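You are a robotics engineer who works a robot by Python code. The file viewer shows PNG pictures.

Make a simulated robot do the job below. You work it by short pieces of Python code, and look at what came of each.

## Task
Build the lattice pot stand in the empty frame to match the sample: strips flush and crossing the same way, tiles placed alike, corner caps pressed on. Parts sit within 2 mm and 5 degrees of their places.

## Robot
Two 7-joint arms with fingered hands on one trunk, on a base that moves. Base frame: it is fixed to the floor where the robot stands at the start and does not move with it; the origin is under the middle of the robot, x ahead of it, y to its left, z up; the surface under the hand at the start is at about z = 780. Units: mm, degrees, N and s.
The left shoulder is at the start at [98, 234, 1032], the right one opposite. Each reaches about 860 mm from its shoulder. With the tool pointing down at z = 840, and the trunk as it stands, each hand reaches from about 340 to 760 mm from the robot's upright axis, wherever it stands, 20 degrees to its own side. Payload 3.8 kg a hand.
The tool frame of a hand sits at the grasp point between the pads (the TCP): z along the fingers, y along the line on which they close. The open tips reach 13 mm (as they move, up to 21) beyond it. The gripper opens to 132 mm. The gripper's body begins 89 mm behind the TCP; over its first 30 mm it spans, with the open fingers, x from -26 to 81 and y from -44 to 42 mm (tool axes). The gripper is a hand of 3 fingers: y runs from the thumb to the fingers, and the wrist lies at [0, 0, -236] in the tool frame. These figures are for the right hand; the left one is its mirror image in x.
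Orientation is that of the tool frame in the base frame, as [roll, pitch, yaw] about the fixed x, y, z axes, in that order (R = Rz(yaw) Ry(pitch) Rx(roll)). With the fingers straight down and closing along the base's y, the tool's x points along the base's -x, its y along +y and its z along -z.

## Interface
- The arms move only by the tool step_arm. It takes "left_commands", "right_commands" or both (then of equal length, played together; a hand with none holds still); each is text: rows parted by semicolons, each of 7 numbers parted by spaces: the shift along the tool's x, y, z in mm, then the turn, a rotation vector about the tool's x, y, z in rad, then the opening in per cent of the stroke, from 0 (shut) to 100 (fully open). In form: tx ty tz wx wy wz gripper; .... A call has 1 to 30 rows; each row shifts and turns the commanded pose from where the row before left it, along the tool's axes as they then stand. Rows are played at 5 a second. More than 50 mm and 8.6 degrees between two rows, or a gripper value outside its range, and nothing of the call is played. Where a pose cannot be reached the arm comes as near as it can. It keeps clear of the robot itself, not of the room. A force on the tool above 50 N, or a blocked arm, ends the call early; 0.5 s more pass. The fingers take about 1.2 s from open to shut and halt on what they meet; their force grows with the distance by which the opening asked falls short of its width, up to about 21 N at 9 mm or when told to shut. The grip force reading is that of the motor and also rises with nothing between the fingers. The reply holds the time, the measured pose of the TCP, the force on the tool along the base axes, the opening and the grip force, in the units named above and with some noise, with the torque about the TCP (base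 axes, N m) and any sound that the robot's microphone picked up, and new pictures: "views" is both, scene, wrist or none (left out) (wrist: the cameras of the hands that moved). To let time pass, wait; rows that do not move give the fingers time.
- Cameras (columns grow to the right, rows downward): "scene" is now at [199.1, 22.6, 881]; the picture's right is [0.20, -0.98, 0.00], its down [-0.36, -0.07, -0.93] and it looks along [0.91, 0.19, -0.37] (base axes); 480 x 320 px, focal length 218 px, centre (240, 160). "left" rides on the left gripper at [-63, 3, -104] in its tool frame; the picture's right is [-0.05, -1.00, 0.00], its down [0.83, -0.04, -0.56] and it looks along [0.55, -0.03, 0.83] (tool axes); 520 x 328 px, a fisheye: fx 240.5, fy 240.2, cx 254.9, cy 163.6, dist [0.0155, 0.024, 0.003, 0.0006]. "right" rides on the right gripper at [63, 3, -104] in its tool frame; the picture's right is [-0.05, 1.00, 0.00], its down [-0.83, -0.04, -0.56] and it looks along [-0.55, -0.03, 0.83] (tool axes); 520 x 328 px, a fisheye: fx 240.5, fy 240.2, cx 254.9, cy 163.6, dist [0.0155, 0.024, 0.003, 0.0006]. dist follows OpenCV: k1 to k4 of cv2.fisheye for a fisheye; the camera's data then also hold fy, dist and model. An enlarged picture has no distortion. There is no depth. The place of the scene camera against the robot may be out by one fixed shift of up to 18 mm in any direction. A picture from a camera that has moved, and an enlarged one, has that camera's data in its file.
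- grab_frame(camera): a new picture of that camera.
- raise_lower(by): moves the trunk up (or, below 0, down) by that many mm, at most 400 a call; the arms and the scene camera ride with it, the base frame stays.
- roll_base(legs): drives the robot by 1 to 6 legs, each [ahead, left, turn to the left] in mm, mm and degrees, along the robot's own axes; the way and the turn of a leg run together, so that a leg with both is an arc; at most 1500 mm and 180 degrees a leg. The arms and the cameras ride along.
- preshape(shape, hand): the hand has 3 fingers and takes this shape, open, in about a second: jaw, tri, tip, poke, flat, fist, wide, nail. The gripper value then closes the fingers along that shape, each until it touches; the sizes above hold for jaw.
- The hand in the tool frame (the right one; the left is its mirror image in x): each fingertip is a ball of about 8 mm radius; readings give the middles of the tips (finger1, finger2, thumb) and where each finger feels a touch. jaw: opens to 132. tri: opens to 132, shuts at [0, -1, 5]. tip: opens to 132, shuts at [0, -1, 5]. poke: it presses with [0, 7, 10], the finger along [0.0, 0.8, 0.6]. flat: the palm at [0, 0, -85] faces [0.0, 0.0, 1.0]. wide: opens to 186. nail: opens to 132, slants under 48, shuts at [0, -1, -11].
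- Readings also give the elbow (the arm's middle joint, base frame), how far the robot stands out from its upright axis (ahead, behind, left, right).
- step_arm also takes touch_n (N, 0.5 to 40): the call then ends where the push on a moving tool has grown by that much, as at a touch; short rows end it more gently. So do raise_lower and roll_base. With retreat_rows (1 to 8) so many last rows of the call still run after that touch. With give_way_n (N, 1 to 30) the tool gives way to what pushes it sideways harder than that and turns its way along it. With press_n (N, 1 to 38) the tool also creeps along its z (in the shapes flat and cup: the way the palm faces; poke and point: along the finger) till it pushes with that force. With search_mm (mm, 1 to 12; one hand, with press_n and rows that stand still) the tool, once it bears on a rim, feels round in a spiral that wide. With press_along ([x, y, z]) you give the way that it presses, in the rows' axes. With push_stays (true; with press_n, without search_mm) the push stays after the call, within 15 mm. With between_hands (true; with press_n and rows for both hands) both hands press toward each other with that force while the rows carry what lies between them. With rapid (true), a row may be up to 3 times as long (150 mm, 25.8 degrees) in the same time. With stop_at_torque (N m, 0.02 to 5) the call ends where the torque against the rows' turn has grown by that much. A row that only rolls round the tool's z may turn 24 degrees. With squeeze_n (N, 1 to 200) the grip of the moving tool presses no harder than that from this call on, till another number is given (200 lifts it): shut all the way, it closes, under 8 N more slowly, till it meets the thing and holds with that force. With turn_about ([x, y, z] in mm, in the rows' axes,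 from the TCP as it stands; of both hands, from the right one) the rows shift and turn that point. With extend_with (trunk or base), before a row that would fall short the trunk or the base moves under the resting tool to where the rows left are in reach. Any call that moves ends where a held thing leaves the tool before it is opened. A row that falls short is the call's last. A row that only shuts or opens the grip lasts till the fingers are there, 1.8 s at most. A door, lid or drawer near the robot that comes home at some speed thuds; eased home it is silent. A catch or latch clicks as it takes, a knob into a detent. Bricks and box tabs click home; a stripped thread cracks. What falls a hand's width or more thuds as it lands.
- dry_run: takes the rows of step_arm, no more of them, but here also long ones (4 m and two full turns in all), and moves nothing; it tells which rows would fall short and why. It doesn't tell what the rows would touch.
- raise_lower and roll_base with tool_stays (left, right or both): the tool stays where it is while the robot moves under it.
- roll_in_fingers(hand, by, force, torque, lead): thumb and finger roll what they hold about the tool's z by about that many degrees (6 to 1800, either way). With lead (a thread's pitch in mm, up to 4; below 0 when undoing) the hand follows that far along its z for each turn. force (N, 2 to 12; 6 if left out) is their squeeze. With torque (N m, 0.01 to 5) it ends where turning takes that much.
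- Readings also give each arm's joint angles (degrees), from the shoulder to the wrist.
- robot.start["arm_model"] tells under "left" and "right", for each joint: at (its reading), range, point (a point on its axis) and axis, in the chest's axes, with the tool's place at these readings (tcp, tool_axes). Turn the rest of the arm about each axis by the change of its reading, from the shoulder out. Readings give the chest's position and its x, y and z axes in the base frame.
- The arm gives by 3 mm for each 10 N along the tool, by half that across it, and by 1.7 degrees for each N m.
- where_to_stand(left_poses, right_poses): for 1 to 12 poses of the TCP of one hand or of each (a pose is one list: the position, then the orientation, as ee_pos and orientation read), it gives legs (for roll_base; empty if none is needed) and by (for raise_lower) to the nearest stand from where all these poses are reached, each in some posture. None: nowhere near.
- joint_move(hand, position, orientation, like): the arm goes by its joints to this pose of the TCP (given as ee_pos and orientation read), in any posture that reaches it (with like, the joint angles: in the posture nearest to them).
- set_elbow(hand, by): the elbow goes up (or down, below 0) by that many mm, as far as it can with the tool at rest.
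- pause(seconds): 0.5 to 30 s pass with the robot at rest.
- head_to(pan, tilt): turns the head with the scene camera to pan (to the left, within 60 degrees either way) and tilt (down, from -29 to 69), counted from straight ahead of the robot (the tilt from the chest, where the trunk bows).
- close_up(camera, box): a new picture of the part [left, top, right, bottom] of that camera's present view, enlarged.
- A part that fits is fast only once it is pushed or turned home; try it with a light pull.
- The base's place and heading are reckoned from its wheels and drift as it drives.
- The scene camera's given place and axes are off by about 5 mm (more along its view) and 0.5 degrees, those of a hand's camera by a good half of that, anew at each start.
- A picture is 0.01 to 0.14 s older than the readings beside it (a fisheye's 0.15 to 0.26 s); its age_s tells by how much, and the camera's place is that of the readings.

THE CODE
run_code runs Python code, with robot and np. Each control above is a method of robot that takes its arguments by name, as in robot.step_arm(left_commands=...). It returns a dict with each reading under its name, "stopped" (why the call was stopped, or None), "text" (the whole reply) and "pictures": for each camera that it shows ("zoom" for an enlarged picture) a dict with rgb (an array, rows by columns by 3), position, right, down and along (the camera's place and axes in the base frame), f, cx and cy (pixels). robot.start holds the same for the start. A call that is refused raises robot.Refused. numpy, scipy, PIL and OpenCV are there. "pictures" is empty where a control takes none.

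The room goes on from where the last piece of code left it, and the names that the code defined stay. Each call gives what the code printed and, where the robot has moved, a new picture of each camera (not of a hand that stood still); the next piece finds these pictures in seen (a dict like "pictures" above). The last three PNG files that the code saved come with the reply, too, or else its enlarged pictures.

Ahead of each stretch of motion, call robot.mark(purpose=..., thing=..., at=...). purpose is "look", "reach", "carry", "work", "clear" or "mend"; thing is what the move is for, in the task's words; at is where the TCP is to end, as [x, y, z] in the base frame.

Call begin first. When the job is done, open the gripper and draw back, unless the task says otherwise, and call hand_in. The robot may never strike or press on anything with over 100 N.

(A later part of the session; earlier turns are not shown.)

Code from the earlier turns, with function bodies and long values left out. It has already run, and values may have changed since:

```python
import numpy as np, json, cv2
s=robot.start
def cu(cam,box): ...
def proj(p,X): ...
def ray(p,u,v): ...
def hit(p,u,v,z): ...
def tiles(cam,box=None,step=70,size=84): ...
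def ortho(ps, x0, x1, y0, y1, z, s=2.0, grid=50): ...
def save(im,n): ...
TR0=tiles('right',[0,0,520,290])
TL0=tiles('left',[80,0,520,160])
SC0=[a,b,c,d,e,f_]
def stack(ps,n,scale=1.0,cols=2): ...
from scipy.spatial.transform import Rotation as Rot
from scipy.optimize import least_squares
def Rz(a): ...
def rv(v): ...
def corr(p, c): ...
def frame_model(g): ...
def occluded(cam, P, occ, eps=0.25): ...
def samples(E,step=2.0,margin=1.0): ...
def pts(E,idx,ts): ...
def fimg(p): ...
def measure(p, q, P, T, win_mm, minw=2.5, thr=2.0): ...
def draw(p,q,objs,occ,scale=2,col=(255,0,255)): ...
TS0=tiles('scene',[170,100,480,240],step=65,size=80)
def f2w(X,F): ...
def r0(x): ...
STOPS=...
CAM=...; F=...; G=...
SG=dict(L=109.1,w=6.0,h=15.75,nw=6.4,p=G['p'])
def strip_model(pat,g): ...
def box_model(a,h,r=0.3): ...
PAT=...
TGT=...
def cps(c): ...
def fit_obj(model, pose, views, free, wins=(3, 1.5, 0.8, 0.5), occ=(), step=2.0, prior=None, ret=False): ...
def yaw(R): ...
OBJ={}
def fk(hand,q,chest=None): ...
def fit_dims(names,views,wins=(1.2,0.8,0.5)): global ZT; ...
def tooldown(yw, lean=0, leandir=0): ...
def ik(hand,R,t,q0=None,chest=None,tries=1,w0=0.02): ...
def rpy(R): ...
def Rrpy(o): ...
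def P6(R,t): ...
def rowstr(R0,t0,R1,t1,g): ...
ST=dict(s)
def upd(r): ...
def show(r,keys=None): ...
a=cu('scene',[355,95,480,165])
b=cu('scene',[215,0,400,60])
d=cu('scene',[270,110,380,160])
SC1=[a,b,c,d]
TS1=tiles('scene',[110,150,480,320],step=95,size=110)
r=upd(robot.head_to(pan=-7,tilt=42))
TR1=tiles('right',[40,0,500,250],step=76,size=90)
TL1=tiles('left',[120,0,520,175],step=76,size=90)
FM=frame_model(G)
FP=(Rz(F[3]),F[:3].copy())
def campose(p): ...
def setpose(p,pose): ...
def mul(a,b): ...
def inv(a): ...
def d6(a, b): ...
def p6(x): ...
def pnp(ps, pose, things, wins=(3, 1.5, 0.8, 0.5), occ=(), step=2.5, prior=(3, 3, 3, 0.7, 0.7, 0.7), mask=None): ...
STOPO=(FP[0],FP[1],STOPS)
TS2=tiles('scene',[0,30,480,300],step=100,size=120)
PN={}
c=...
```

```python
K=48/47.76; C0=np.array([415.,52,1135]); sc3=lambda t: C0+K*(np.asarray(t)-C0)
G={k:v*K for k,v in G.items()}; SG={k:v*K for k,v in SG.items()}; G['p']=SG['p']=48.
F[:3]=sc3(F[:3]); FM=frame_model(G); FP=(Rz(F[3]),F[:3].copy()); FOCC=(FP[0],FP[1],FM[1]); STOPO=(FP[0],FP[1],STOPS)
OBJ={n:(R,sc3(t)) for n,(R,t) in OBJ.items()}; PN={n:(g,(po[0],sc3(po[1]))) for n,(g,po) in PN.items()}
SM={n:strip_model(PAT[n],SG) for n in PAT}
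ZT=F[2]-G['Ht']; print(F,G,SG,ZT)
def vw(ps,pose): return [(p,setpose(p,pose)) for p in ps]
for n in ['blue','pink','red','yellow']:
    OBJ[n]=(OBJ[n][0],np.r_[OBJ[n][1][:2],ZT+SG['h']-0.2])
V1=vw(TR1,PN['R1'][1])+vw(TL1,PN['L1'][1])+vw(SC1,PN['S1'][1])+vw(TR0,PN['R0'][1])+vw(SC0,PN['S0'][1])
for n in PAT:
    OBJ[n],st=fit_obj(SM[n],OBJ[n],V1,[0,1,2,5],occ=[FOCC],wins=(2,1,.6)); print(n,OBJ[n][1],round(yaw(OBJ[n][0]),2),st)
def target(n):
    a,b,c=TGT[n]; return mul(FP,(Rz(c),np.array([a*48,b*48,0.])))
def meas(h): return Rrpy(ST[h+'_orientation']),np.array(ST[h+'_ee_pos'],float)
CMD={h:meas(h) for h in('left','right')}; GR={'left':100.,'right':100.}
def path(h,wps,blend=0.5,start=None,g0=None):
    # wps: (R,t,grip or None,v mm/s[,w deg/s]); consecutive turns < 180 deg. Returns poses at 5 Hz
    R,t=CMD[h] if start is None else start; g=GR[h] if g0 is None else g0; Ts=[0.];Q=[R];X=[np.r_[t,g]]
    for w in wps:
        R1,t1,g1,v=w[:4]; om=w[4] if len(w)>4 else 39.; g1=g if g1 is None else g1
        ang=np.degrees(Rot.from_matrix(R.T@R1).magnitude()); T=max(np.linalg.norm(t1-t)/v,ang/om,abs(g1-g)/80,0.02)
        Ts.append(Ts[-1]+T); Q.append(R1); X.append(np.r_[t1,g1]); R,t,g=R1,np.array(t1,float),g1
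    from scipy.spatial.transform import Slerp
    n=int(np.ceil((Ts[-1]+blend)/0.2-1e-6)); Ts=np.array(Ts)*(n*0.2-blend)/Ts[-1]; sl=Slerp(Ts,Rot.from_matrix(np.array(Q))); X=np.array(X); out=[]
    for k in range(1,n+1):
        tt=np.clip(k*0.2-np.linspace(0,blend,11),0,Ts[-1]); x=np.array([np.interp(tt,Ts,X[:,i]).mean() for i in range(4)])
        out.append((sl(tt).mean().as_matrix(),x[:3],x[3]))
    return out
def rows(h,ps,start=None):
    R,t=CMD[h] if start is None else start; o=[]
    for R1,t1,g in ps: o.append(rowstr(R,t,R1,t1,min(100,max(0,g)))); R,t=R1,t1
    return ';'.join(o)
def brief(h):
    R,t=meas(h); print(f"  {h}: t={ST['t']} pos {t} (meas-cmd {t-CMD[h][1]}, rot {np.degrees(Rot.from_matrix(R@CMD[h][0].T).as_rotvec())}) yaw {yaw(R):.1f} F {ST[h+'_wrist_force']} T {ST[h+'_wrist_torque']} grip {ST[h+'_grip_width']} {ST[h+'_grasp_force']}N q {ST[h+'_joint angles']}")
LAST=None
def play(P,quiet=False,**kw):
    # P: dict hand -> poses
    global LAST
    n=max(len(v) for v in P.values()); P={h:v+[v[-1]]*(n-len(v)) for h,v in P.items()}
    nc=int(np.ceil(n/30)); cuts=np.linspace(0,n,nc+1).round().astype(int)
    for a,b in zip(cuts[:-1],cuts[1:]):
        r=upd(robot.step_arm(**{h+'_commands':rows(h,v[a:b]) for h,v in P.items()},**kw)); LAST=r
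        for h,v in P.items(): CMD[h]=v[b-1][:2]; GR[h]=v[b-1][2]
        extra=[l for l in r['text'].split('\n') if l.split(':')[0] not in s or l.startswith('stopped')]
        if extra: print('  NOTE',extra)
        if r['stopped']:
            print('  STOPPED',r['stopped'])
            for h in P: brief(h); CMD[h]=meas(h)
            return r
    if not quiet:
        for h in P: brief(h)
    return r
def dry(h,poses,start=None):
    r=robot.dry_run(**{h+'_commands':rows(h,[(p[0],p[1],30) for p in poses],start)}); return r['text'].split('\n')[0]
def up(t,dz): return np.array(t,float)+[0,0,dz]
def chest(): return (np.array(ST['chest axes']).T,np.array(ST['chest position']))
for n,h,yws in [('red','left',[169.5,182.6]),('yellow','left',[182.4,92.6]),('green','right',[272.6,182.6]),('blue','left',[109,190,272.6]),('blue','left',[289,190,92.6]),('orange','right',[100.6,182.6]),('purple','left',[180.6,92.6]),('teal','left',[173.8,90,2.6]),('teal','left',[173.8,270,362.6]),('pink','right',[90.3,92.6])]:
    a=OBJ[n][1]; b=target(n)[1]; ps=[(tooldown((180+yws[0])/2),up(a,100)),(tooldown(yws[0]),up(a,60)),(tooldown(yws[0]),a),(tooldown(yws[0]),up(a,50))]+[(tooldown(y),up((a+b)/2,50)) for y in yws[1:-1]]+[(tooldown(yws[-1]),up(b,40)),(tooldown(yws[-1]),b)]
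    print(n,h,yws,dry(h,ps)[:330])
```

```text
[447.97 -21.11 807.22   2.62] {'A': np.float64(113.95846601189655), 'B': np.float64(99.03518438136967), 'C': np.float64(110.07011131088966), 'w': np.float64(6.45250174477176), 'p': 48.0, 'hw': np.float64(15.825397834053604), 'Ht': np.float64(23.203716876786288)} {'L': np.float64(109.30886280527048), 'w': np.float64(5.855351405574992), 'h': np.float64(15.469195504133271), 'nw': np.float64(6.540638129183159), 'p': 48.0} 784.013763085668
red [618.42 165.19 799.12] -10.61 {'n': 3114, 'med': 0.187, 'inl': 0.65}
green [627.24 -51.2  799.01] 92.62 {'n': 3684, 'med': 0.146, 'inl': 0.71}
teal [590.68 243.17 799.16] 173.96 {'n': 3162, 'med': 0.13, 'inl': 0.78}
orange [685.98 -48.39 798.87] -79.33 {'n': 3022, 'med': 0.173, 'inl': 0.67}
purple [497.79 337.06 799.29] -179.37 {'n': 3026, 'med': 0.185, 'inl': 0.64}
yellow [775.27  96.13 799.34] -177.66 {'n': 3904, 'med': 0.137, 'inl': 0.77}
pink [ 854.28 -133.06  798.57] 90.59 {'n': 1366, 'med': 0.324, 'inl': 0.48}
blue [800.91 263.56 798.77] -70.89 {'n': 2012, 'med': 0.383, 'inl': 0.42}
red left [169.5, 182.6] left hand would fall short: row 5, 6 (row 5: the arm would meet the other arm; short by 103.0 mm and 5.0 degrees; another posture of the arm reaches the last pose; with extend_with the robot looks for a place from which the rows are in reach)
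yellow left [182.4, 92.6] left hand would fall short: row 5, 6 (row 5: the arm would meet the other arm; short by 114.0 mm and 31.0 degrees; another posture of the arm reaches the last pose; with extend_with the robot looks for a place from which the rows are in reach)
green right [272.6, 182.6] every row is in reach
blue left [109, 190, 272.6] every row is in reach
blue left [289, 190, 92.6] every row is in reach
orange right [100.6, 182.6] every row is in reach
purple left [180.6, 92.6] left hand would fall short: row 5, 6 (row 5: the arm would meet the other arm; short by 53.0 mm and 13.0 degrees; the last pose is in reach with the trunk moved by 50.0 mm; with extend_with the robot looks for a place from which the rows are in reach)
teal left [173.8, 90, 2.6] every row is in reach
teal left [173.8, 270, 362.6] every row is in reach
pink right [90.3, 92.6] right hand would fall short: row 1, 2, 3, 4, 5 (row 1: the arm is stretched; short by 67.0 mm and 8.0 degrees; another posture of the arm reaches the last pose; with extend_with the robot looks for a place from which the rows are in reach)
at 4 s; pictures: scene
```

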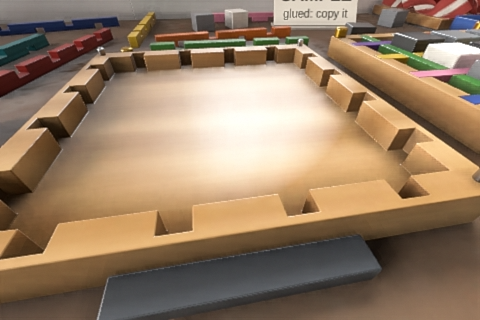

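```python
a=OBJ['red'][1]; y=yaw(OBJ['red'][0])+180
robot.mark(purpose='reach',thing='red strip',at=[float(v) for v in a])
PL=path('left',[(tooldown(y),up(a,80),26,170),(tooldown(y),up(a,32),26,90)])
PR=path('right',[(tooldown(272.6),np.array([530,-275,930.]),100,170)])
print(len(PL),len(PR),robot.dry_run(left_commands=rows('left',PL+[PL[-1]]*max(0,len(PR)-len(PL))),right_commands=rows('right',PR+[PR[-1]]*max(0,len(PL)-len(PR))))['text'][:300])
r=play({'left':PL,'right':PR}); show(r,['fingertips','chest','elbow','robot x'])
```

```text
12 15 every row is in reach
left fingertips at the last pose, as now bent (base frame): [[643.0, 235.0, 828.0], [620.0, 240.0, 828.0], [604.0, 91.0, 829.0]]
right fingertips at the last pose, as now bent (base frame): [[456.0, -290.0, 924.0], [455.0, -266.0, 924.0], [604.0, -271.0, 925.0]]
  NOTE ["left joints allow a turn about the tool's z of: [130.0, -210.0]", "right joints allow a turn about the tool's z of: [300.0, -50.0]"]
  left: t=7.2 pos [617.7 163.7 832.6] (meas-cmd [-0.72 -1.49  1.48], rot [ 0.06 -0.21  0.01]) yaw 169.4 F [0.0, -1.0, 0.0] T [-0.01, -0.03, 0.02] grip 33.2 0.1N q [103.5, 62.8, -70.1, 102.5, -89.7, 88.5, -37.4]
  right: t=7.2 pos [ 529.5 -273.5  928.9] (meas-cmd [-0.5  1.5 -1.1], rot [-0.01  0.2  -0.  ]) yaw -87.4 F [0.1, 0.4, 0.0] T [0.0, 0.01, -0.01] grip 131.8 0.0N q [104.5, 89.8, -61.0, 120.9, 105.0, -94.2, -125.1]
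  left_fingertips [[-12.0, 25.7, 5.5], [11.8, 25.2, 4.6], [0.2, -27.3, 5.3]]
  left_elbow [459.5, 416.0, 1077.5]
  right_fingertips [[11.9, 74.3, 4.8], [-12.1, 74.1, 4.9], [0.2, -75.8, 3.4]]
  right_elbow [347.9, -508.6, 1134.1]
  robot x, y, heading [100.0, 0.9, 0.0]
  chest position [141.1, -0.6, 1068.6]
  chest axes [[0.8886, -0.0012, -0.4586], [0.0014, 1.0, 0.0], [0.4586, -0.0007, 0.8886]]
at 7 s; pictures: scene, right, left
```

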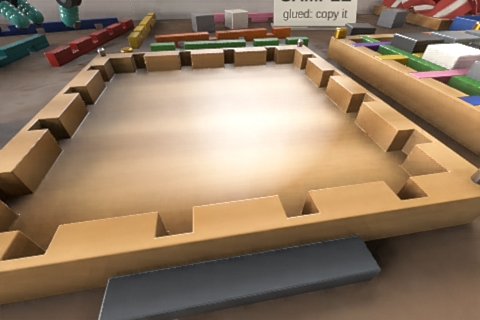

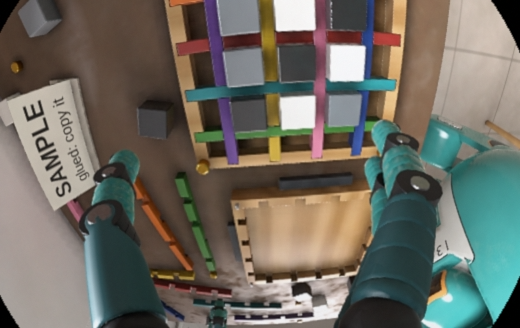

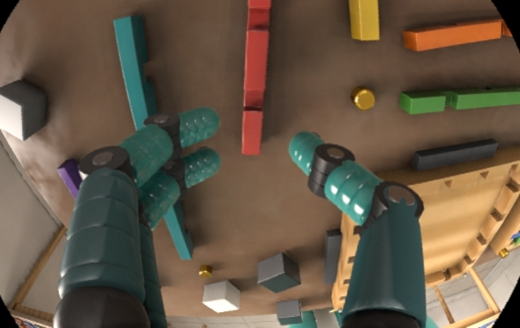

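```python
def things(names=None): return [(FP,FM)]+[(OBJ[n],SM[n]) for n in (PAT if names is None else names)]
def mount0(h):
    sg=1 if h=='right' else -1
    al=np.array([-0.5533*sg,-0.0294,0.8325]); ri=np.array([-0.052,0.9986*sg,0.0]); ri-=al*(ri@al); ri/=np.linalg.norm(ri); al/=np.linalg.norm(al)
    return np.stack([ri,np.cross(al,ri),al],1),np.array([63.*sg,3,-104])
TL2=tiles('left',[100,0,520,328],step=110,size=120)
g=campose(TL2[0]); print(d6(mul(meas('left'),mount0('left')),g))
po,st=pnp(TL2,g,things(),occ=[STOPO],wins=(4,3,1.5,.8,.5)); PN['L2']=(g,po); print(g[1],po[1],po[1]-g[1],d6(g,po),st)
TR2=tiles('right',[120,0,440,328],step=100,size=110)
g=campose(TR2[0]); print(d6(mul(meas('right'),mount0('right')),g))
po,st=pnp(TR2,g,things(['green','orange']),occ=[STOPO],wins=(4,3,1.5,.8,.5)); PN['R2']=(g,po); print(g[1],po[1],po[1]-g[1],d6(g,po),st)
a=cu('left',[170,70,340,200]); b=cu('scene',[0,0,130,70]); c=cu('right',[190,270,260,328]); d=cu('right',[360,130,520,328])
def circ(im,q,X,r,scale,col=(255,255,0)):
    u=proj(q,X)*scale; rr=r*q['f']/((X-q['position'])@q['along'])*scale
    cv2.circle(im,(int(u[0]*16),int(u[1]*16)),int(rr*16),col,1,cv2.LINE_AA,4)
im=draw(a,setpose(a,PN['L2'][1]),[(*OBJ['red'],SM['red'][0])],[(*OBJ['red'],SM['red'][1])],1.6)
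tool=mul(PN['L2'][1],inv(mount0('left')))
for f in ST['left_fingertips']: circ(im,setpose(a,PN['L2'][1]),tool[0]@f+tool[1],8,1.6)
im2=cv2.resize(b['rgb'],None,fx=1.7,fy=1.7,interpolation=cv2.INTER_CUBIC)
for f in ST['left_fingertips']: circ(im2,setpose(b,PN['S2'][1]),tool[0]@f+tool[1],8,1.7)
stack([im,im2,cv2.resize(c['rgb'],None,fx=1.5,fy=1.5),cv2.resize(d['rgb'],None,fx=1.5,fy=1.5)],'s1.png')
print(tool[1])
```

```text
[-0.89  0.25  0.55 -0.05 -0.03 -0.02]
[679.4 155.9 936.5] [679.79 156.83 936.35] [ 0.39  0.93 -0.15] [-0.97 -0.3  -0.02  0.1   0.04 -0.1 ] {'n': 2674, 'med': 0.186, 'inl': 0.69, 'sd': [0.06, 0.07, 0.05, 0.02, 0.01, 0.01]}
[ 0.62 -0.41  0.34 -0.19  0.1  -0.09]
[ 529.1 -336.7 1032.4] [ 519.22 -337.77 1033.86] [-9.88 -1.07  1.46] [ 9.88 -0.13 -1.8   0.07 -0.89  1.19] {'n': 2388, 'med': 0.258, 'inl': 0.53, 'sd': [0.24, 0.12, 0.12, 0.02, 0.03, 0.02]}
[617.79 165.57 832.07]
at 7 s; pictures: s1.png
```

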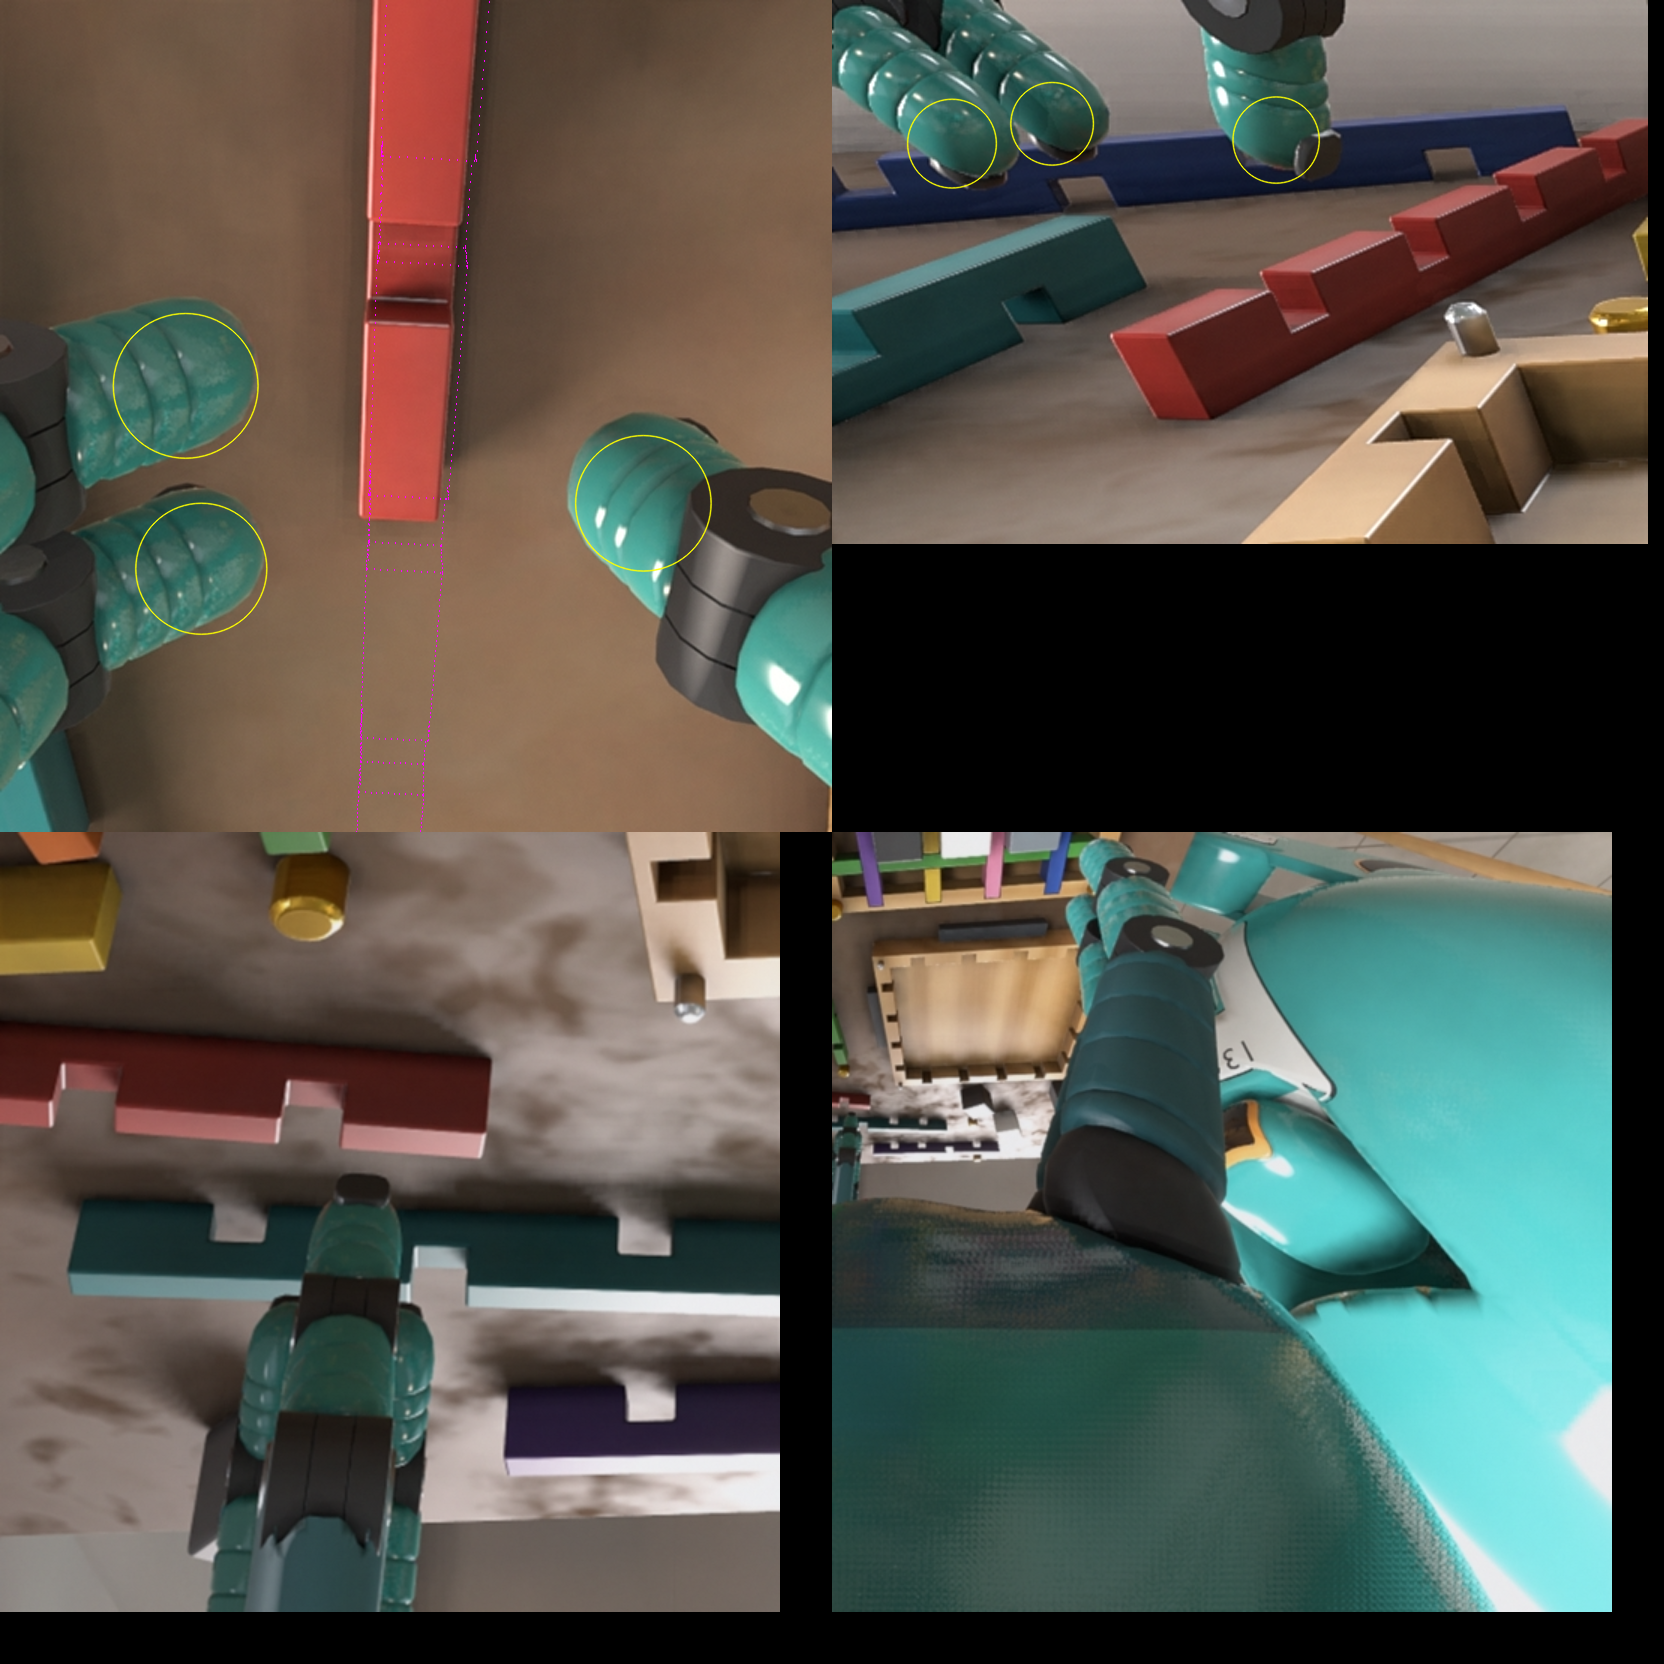

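```python
print(LAST['text'][-1500:])
TL2b=tiles('left',[0,0,520,328],step=130,size=150)
save(ortho([setpose(p,PN['L2'][1])|{'rgb':p['rgb']} for p in TL2+TL2b],300,780,-150,420,799.3,2,grid=50),'oL.png')
b=cu('scene',[0,0,200,110]); 
objs=[(R,t,SM[n][0]) for n,(R,t) in OBJ.items()]; occ=[(R,t,SM[n][1]) for n,(R,t) in OBJ.items()]+[FOCC]
stack([draw(b,setpose(b,PN['S2'][1]),objs,occ,2),draw(TS2[0],setpose(TS2[0],PN['S2'][1]),objs,occ,2)],'s1.png')
```

```text
t: 7.2
left_ee_pos: [617.7, 163.7, 832.6]
left_orientation: [179.9, 0.2, 169.4]
left_wrist_force: [0.0, -1.0, 0.0]
left_wrist_torque: [-0.01, -0.03, 0.02]
left_grip_width: 33.2
left_grasp_force: 0.1
left_shape: jaw
left_fingertips: [[-12.0, 25.7, 5.5], [11.8, 25.2, 4.6], [0.2, -27.3, 5.3]]
left_joint angles: [103.5, 62.8, -70.1, 102.5, -89.7, 88.5, -37.4]
left_elbow: [459.5, 416.0, 1077.5]
right_ee_pos: [529.5, -273.5, 928.9]
right_orientation: [179.8, 0.0, -87.4]
right_wrist_force: [0.1, 0.4, 0.0]
right_wrist_torque: [0.0, 0.01, -0.01]
right_grip_width: 131.8
right_grasp_force: 0.0
right_shape: jaw
right_fingertips: [[11.9, 74.3, 4.8], [-12.1, 74.1, 4.9], [0.2, -75.8, 3.4]]
right_joint angles: [104.5, 89.8, -61.0, 120.9, 105.0, -94.2, -125.1]
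right_elbow: [347.9, -508.6, 1134.1]
left joints allow a turn about the tool's z of: [130.0, -210.0]
right joints allow a turn about the tool's z of: [300.0, -50.0]
trunk travel left (down, up): [-369.0, 113.0]
robot x, y, heading: [100.0, 0.9, 0.0]
stands out: [607.0, 280.0, 482.0, 577.0]
chest position: [141.1, -0.6, 1068.6]
chest axes: [[0.8886, -0.0012, -0.4586], [0.0014, 1.0, 0.0], [0.4586, -0.0007, 0.8886]]
head pan, tilt: [-7.0, 41.9]
at 7 s; pictures: oL.png, s1.png
```

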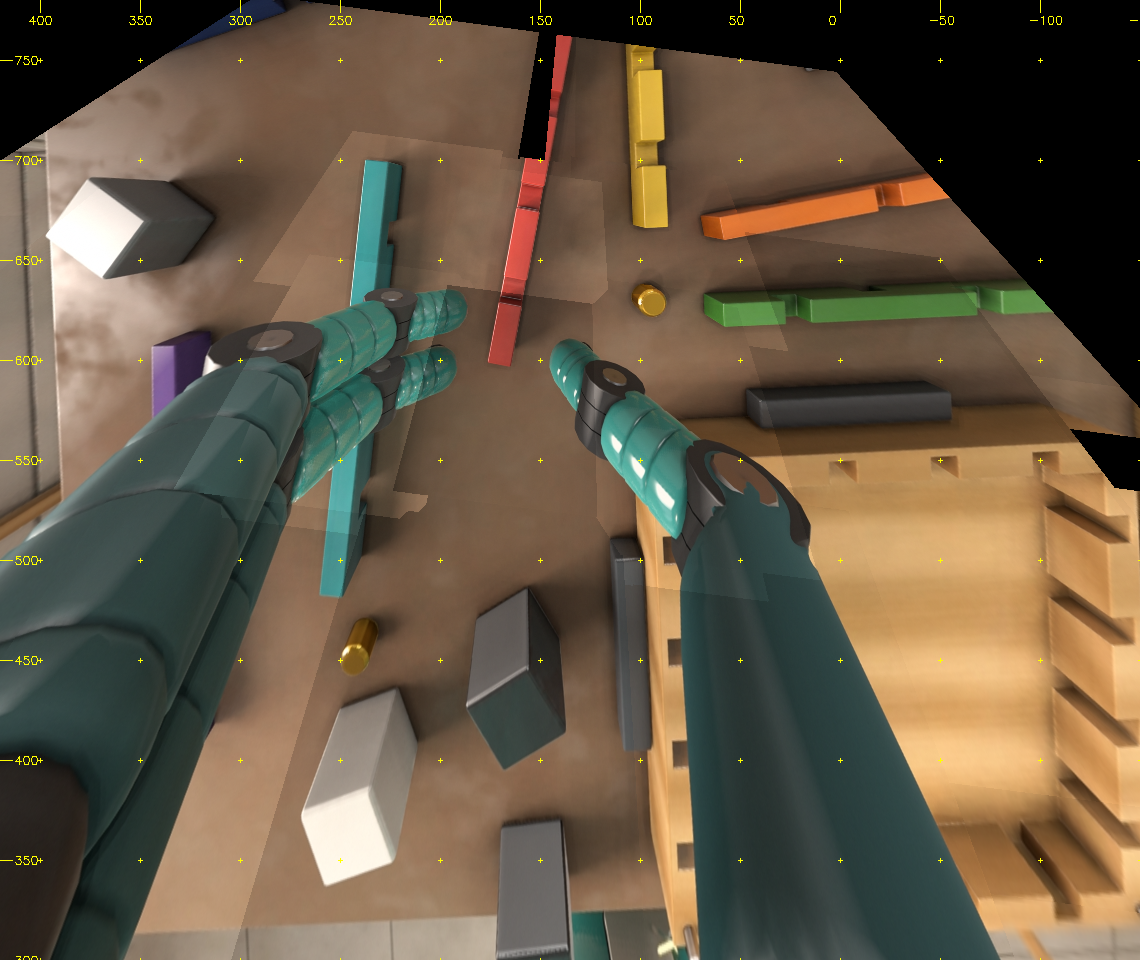

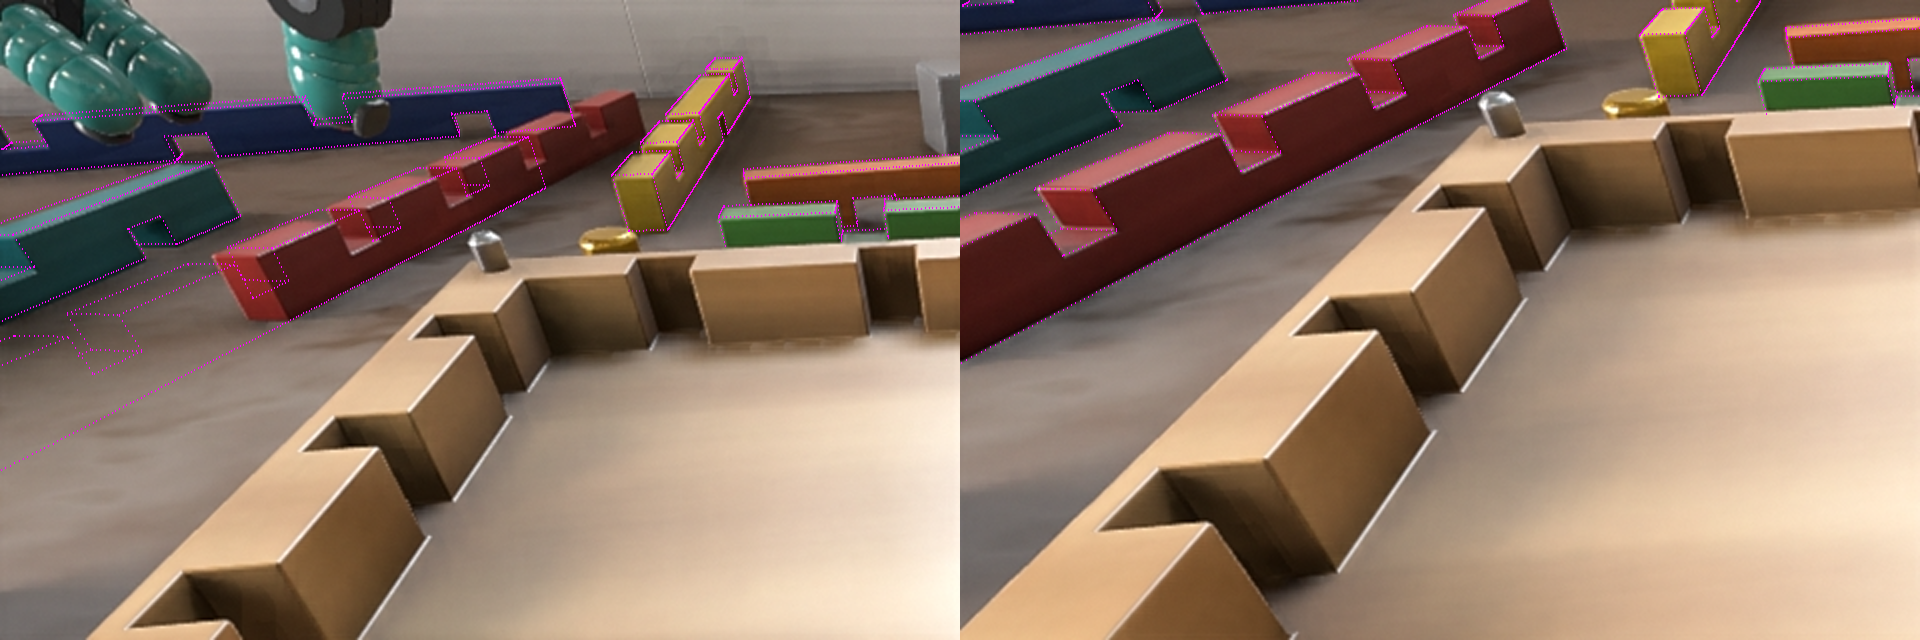

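```python
R,t=OBJ['red']; OBJ['red']=(R,t+R@[88,-1.5,0])
b2=cu('scene',[30,10,140,75])
V=vw(TL2+TL2b,PN['L2'][1])+vw([b,b2],PN['S2'][1])
OBJ['red'],st=fit_obj(SM['red'],OBJ['red'],V,[0,1,5],occ=[FOCC],wins=(4,3,2,1,.6)); print(OBJ['red'][1],yaw(OBJ['red'][0]),st)
g=PN['L2'][0]; po,st=pnp(TL2,PN['L2'][1],things(),occ=[STOPO],wins=(1.5,.8,.5)); PN['L2']=(g,po); print(po[1],d6(g,po),st)
g=PN['R2'][0]; po,st=pnp(TR2,mul(g,p6(np.array([0,0,0,.12,-.13,.1]))),things(['green','orange','yellow','teal']),occ=[STOPO],wins=(2,1.5,1,.8,.5),prior=(.5,.5,.5,.1,.1,.1)); PN['R2']=(g,po); print(po[1],d6(g,po),st)
objs=[(R,t,SM[n][0]) for n,(R,t) in OBJ.items()]+[(*FP,FM[0])]; occ=[(R,t,SM[n][1]) for n,(R,t) in OBJ.items()]+[FOCC]
stack([draw(a,setpose(a,PN['L2'][1]),objs,occ,1.5),draw(b2,setpose(b2,PN['S2'][1]),objs,occ,1.6),draw(TR2[6],setpose(TR2[6],PN['R2'][1]),objs,occ,1.5),draw(TR2[10],setpose(TR2[10],PN['R2'][1]),objs,occ,1.5)],'s1.png')
```

```text
[704.77 148.98 799.12] -11.484466624288844 {'n': 1351, 'med': 0.279, 'inl': 0.52}
[679.79 156.81 936.35] [-0.95 -0.3  -0.02  0.09  0.03 -0.1 ] {'n': 2770, 'med': 0.18, 'inl': 0.7, 'sd': [0.06, 0.07, 0.05, 0.02, 0.01, 0.01]}
[ 535.57 -336.46 1029.79] [-6.48 -1.21  2.3  -0.28  0.8   0.16] {'n': 2629, 'med': 0.382, 'inl': 0.43, 'sd': [0.33, 0.13, 0.16, 0.02, 0.04, 0.02]}
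at 7 s; pictures: s1.png
```

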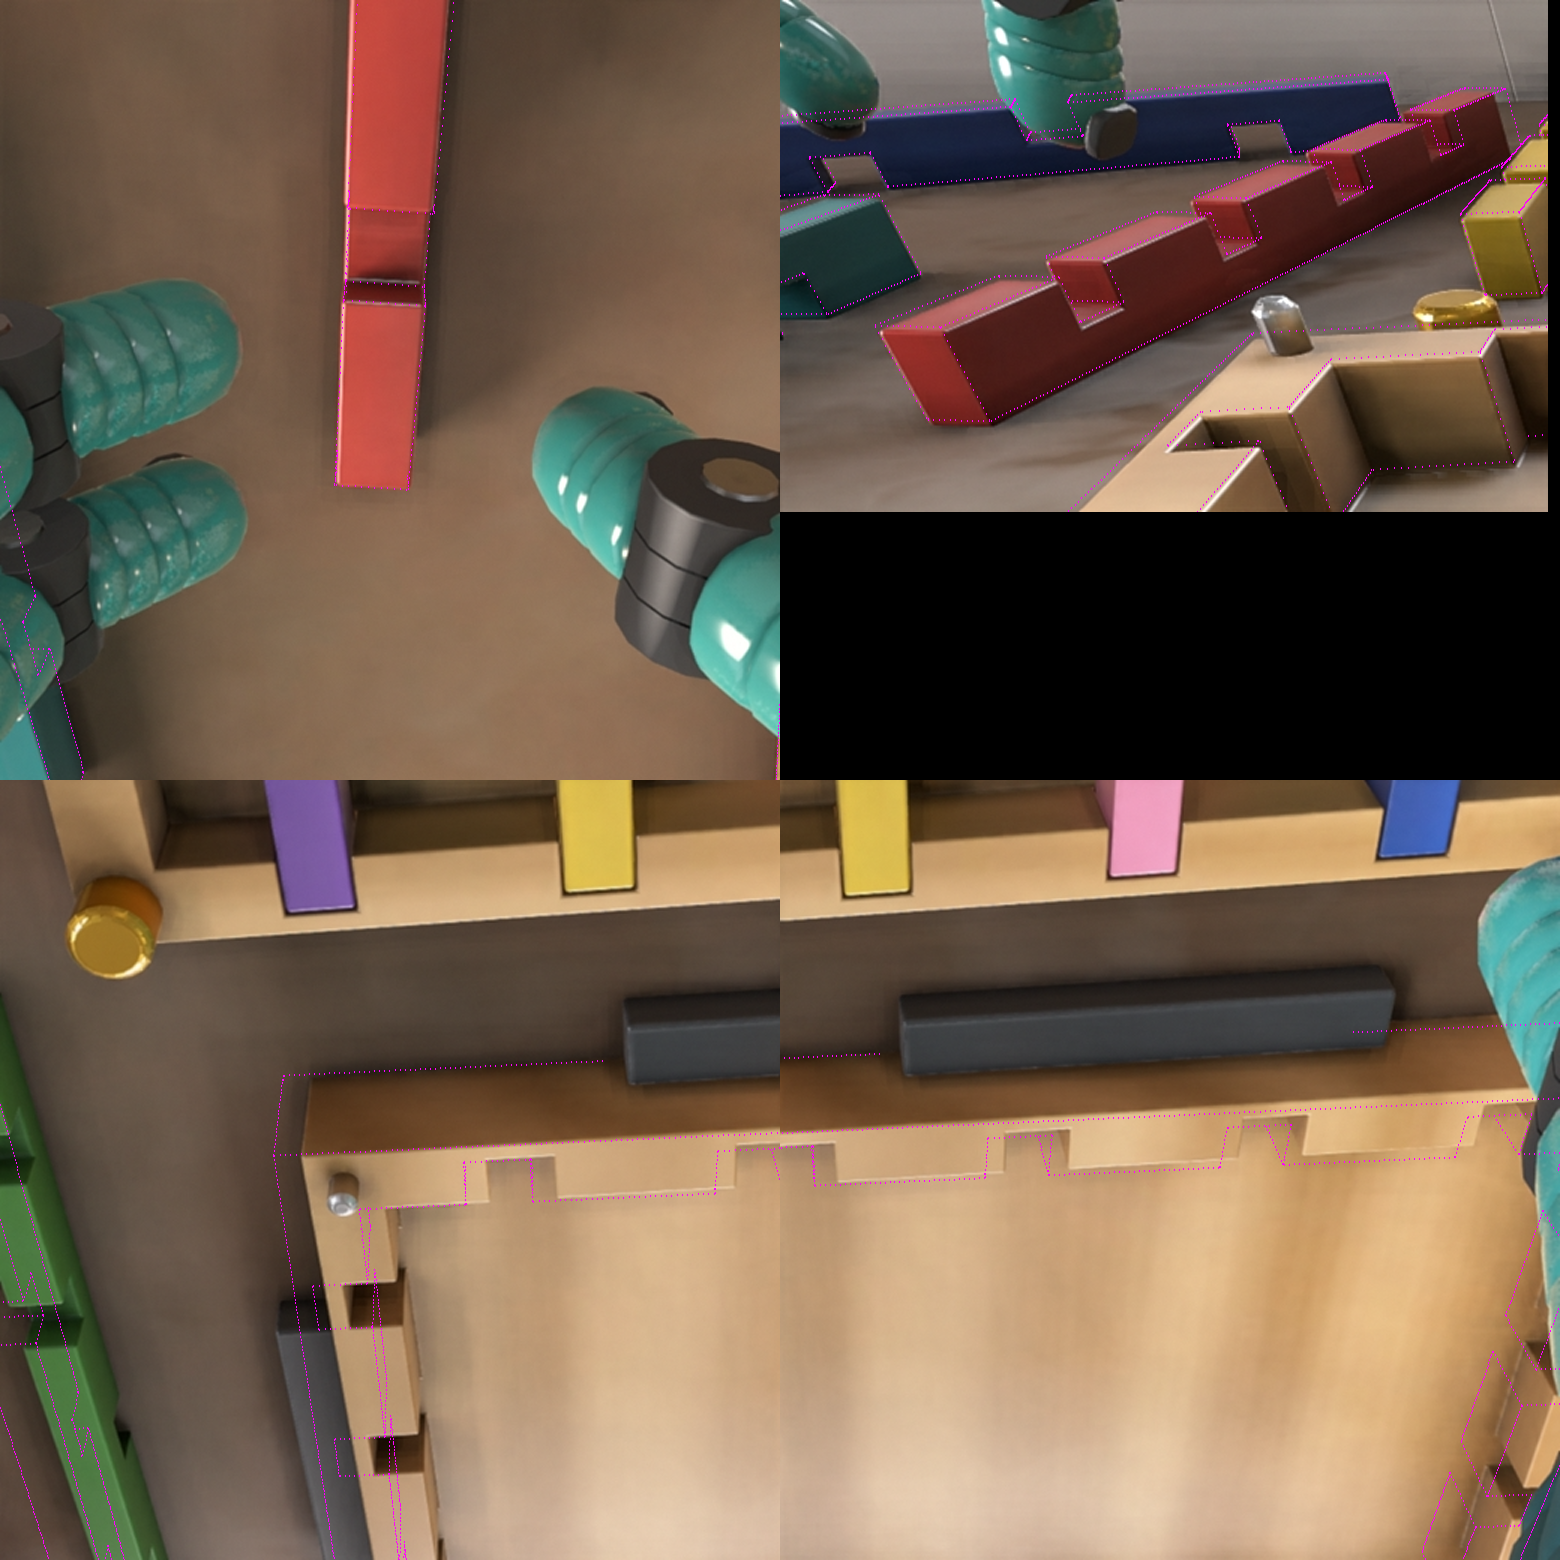

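```python
def sample_model():
    g=G; A,B,Ht=g['A'],g['B'],g['Ht']; E=[]
    for k in range(4):
        R=Rz(90*k); e=[([A,-A+15,0],[A,A-15,0]),([A,A,-1],[A,A,-Ht]),([A,-A,-Ht],[A,A,-Ht])]
        cs=np.array([-1.5,-.5,.5,1.5])*48; ys=[-B]+[v for c in cs for v in (c-6.4,c+6.4)]+[B]
        for i in range(5): e+=[([B,ys[2*i],0],[B,ys[2*i+1],0])]
        for c in cs:
            e+=[([109.75,c-6,0],[109.75,c+6,0])]
            for sg in(-1,1): e+=[([79,c+sg*5.9,0],[98,c+sg*5.9,0]),([99,c+sg*6.15,0],[109.5,c+sg*6.15,0])]
        E+=[(R@np.array(a_),R@np.array(b_)) for a_,b_ in e]
    Bx=list(FM[1])+[(np.array([a-17,b-17,-16]),np.array([a+17,b+17,10])) for a in(-48,0,48) for b in(-48,0,48)]
    Bx+=[(np.array([-109,c-6,-16]),np.array([109,c+6,0])) for c in(-72,-24,24,72)]+[(np.array([c-6,-109,-16]),np.array([c+6,109,0])) for c in(-72,-24,24,72)]
    return np.array(E),np.array(Bx)
SAM=sample_model()
SP,st=fit_obj(SAM,(Rz(2.6),np.r_[sc3([492.5,-296.3,808.8])[:2],F[2]]),vw(TR0,PN['R0'][1])+vw(TR1,PN['R1'][1])+vw(TL1,PN['L1'][1]),[0,1,2,5],wins=(3,2,1,.6)); print(SP[1],yaw(SP[0]),st)
def grads(p,sig):
    k='_g%.1f'%sig
    if k not in p:
        im=cv2.GaussianBlur(fimg(p),(0,0),sig); p[k]=(cv2.Sobel(im,cv2.CV_32F,1,0,ksize=1)*sig,cv2.Sobel(im,cv2.CV_32F,0,1,ksize=1)*sig)
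    return p[k]
def allpts(things,cam,occ=(),step=2.5):
    Ps=[];Ts=[];oc=list(occ)
    for (R,t),(E,Bx) in things:
        idx,ts=samples(E,step); Ps.append(pts(E,idx,ts)@R.T+t); T=(E[idx,1]-E[idx,0])@R.T; Ts.append(T/np.linalg.norm(T,axis=1)[:,None]); oc.append((R,t,Bx))
    P=np.concatenate(Ps); T=np.concatenate(Ts); v=~occluded(cam,P,oc); return P[v],T[v]
def coarse(ps,pose,things,occ=(),rng=1.6,st=0.2):
    P,T=allpts(things,pose[1],occ,3.0); D=[]
    for p in ps:
        q=setpose(p,pose); uv=proj(q,P); h,w=p['rgb'].shape[:2]
        k=((P-pose[1])@q['along']>10)&(uv[:,0]>15)&(uv[:,0]<w-15)&(uv[:,1]>15)&(uv[:,1]<h-15)
        if k.sum()<5: continue
        t=proj(q,P[k]+T[k]*.2)-uv[k]; t/=np.maximum(np.linalg.norm(t,axis=1),1e-9)[:,None]; n=np.stack([-t[:,1],t[:,0]],1)
        J=np.stack([proj(setpose(p,mul(pose,p6(np.eye(6)[3+i]*.1))),P[k])-uv[k] for i in range(3)],-1)*10
        D.append((p,uv[k],n,J))
    a=np.arange(-rng,rng+1e-6,st); Gd=np.array(np.meshgrid(a,a,a[::2],indexing='ij')).reshape(3,-1).T; S=np.zeros(len(Gd))
    for p,uv,n,J in D:
        U=(uv[None]+np.einsum('nij,gj->gni',J,Gd)-.5).astype(np.float32); gx,gy=grads(p,2.0)
        X=cv2.remap(gx,U[...,0],U[...,1],cv2.INTER_NEAREST); Y=cv2.remap(gy,U[...,0],U[...,1],cv2.INTER_NEAREST)
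        S+=np.minimum(np.linalg.norm(X*n[None,:,0,None]+Y*n[None,:,1,None],axis=2),25).sum(1)
    return mul(pose,p6(np.r_[0,0,0,Gd[S.argmax()]])),Gd[S.argmax()]
g=PN['R2'][0]; th=things(['green','orange','yellow','teal'])+[(SP,SAM)]
po,dd=coarse(TR2,g,th,[STOPO]); print(dd)
po,st=pnp(TR2,po,th,occ=[STOPO],wins=(2,1.5,1,.8,.5)); PN['R2']=(g,po); print(po[1],po[1]-g[1],d6(g,po),st, TR2[0]['age_s'])
objs+=[(*SP,SAM[0])]; occ+=[(*SP,SAM[1])]
stack([draw(TR2[i],setpose(TR2[i],PN['R2'][1]),objs,occ,1.5) for i in (5,9,6,10)],'s1.png')
```

```text
[ 492.4  -299.28  807.28] 3.012063913794134 {'n': 9730, 'med': 0.181, 'inl': 0.65}
[-0.  -1.2  1.2]
[ 529.69 -337.89 1036.  ] [ 0.59 -1.19  3.6 ] [-0.58  1.01 -3.65  0.25 -0.98  1.24] {'n': 6117, 'med': 0.118, 'inl': 0.76, 'sd': [0.06, 0.04, 0.04, 0.01, 0.01, 0.01]} 0.218
at 7 s; pictures: s1.png
```

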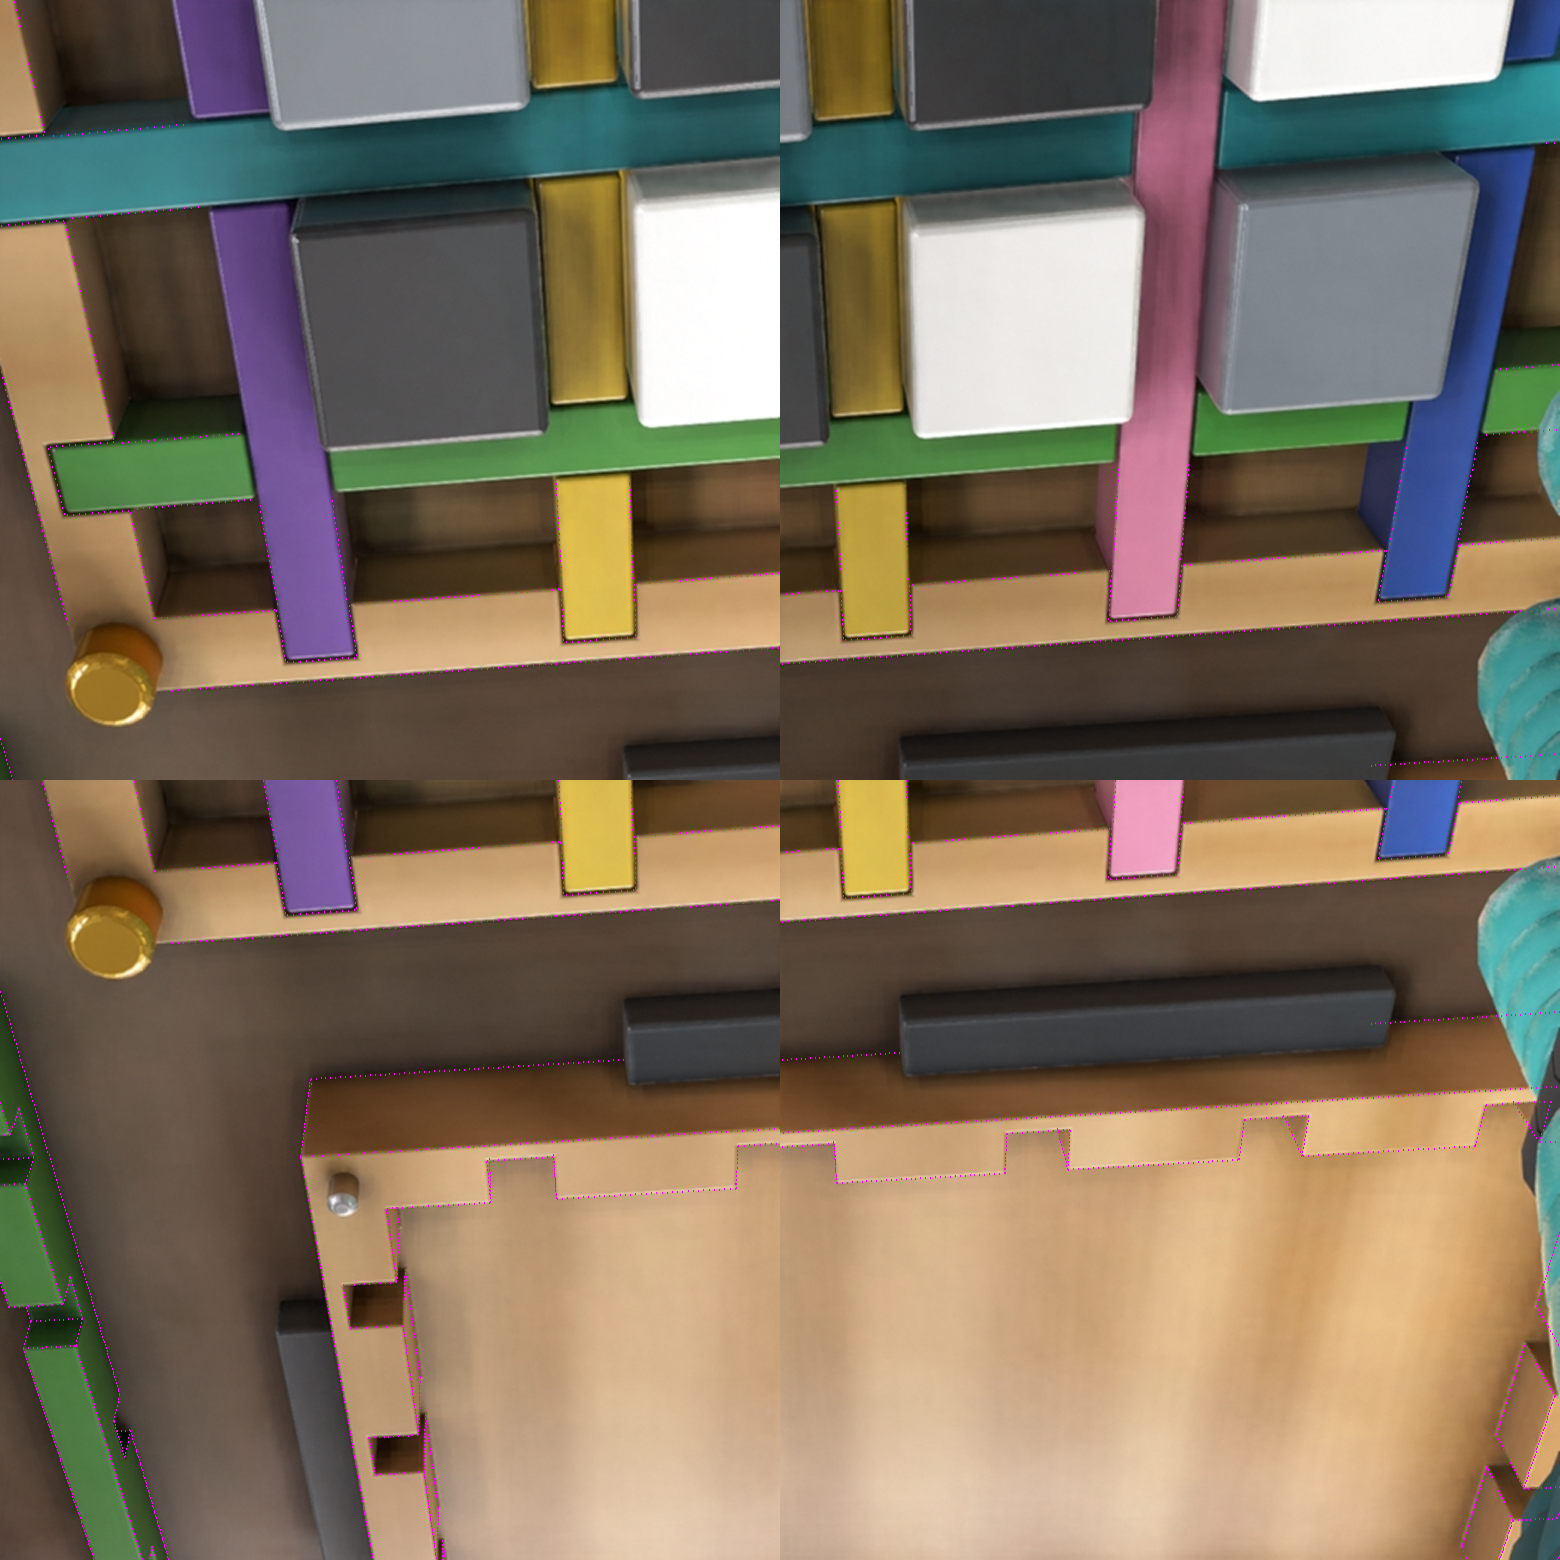

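```python
MC={'left':np.array([-.3,0,.5,.12,.05,-.11]),'right':np.array([.3,.5,-.6,.13,-.13,.07])}
def mount(h): return mul(mount0(h),p6(MC[h]))
def intool(h,u,v,xp):
    p=setpose(s['pictures'][h],mount(h)); d=ray(p,u,v); return p['position']+d*(xp-p['position'][0])/d[0]
print('L2',[intool('left',*u).round(0) for u in [(165,120,-20),(108,158,-21),(333,152,-9),(397,194,-10)]])
print('open',[intool('left',*u).round(0) for u in [(95,127,-20),(73,166,-21),(405,160,-9),(413,200,-10)]])
tool=mul(PN['L2'][1],inv(mount('left'))); print(d6(CMD['left'],tool)); CMD['left']=tool
R,t=OBJ['red']; y=yaw(R)+180; a=np.r_[t[:2],ZT+15.7+0.8]
robot.mark(purpose='reach',thing='red strip',at=[float(v) for v in a])
r=play({'left':path('left',[(tooldown(y),up(a,24),24,130),(tooldown(y),a,24,50)])})
r=upd(robot.pause(seconds=0.5)); brief('left')
```

```text
L2 [array([-20.,  42.,  -6.]), array([-21.,  52., -41.]), array([ -9., -36.,  -9.]), array([-10., -55., -41.])]
open [array([-20.,  76., -14.]), array([-21.,  64., -47.]), array([ -9., -76., -13.]), array([-10., -61., -45.])]
[ 0.62  0.04 -1.5  -0.14 -0.12  0.01]
  NOTE ["left joints allow a turn about the tool's z of: [120.0, -220.0]"]
  left: t=9.3 pos [704.5 148.9 800.8] (meas-cmd [-0.27 -0.08  0.29], rot [ 0.06  0.29 -0.12]) yaw 168.4 F [0.0, 0.0, -0.7] T [-0.03, -0.04, 0.02] grip 31.0 0.1N q [104.4, 49.6, -71.9, 75.6, -92.3, 87.3, -52.5]
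  left: t=9.8 pos [704.5 148.8 800.9] (meas-cmd [-0.27 -0.18  0.39], rot [ 0.06  0.29 -0.12]) yaw 168.4 F [0.3, 0.7, 0.5] T [-0.02, -0.03, -0.07] grip 31.0 0.0N q [104.4, 49.6, -71.9, 75.7, -92.3, 87.3, -52.5]
at 10 s; pictures: scene, left
```

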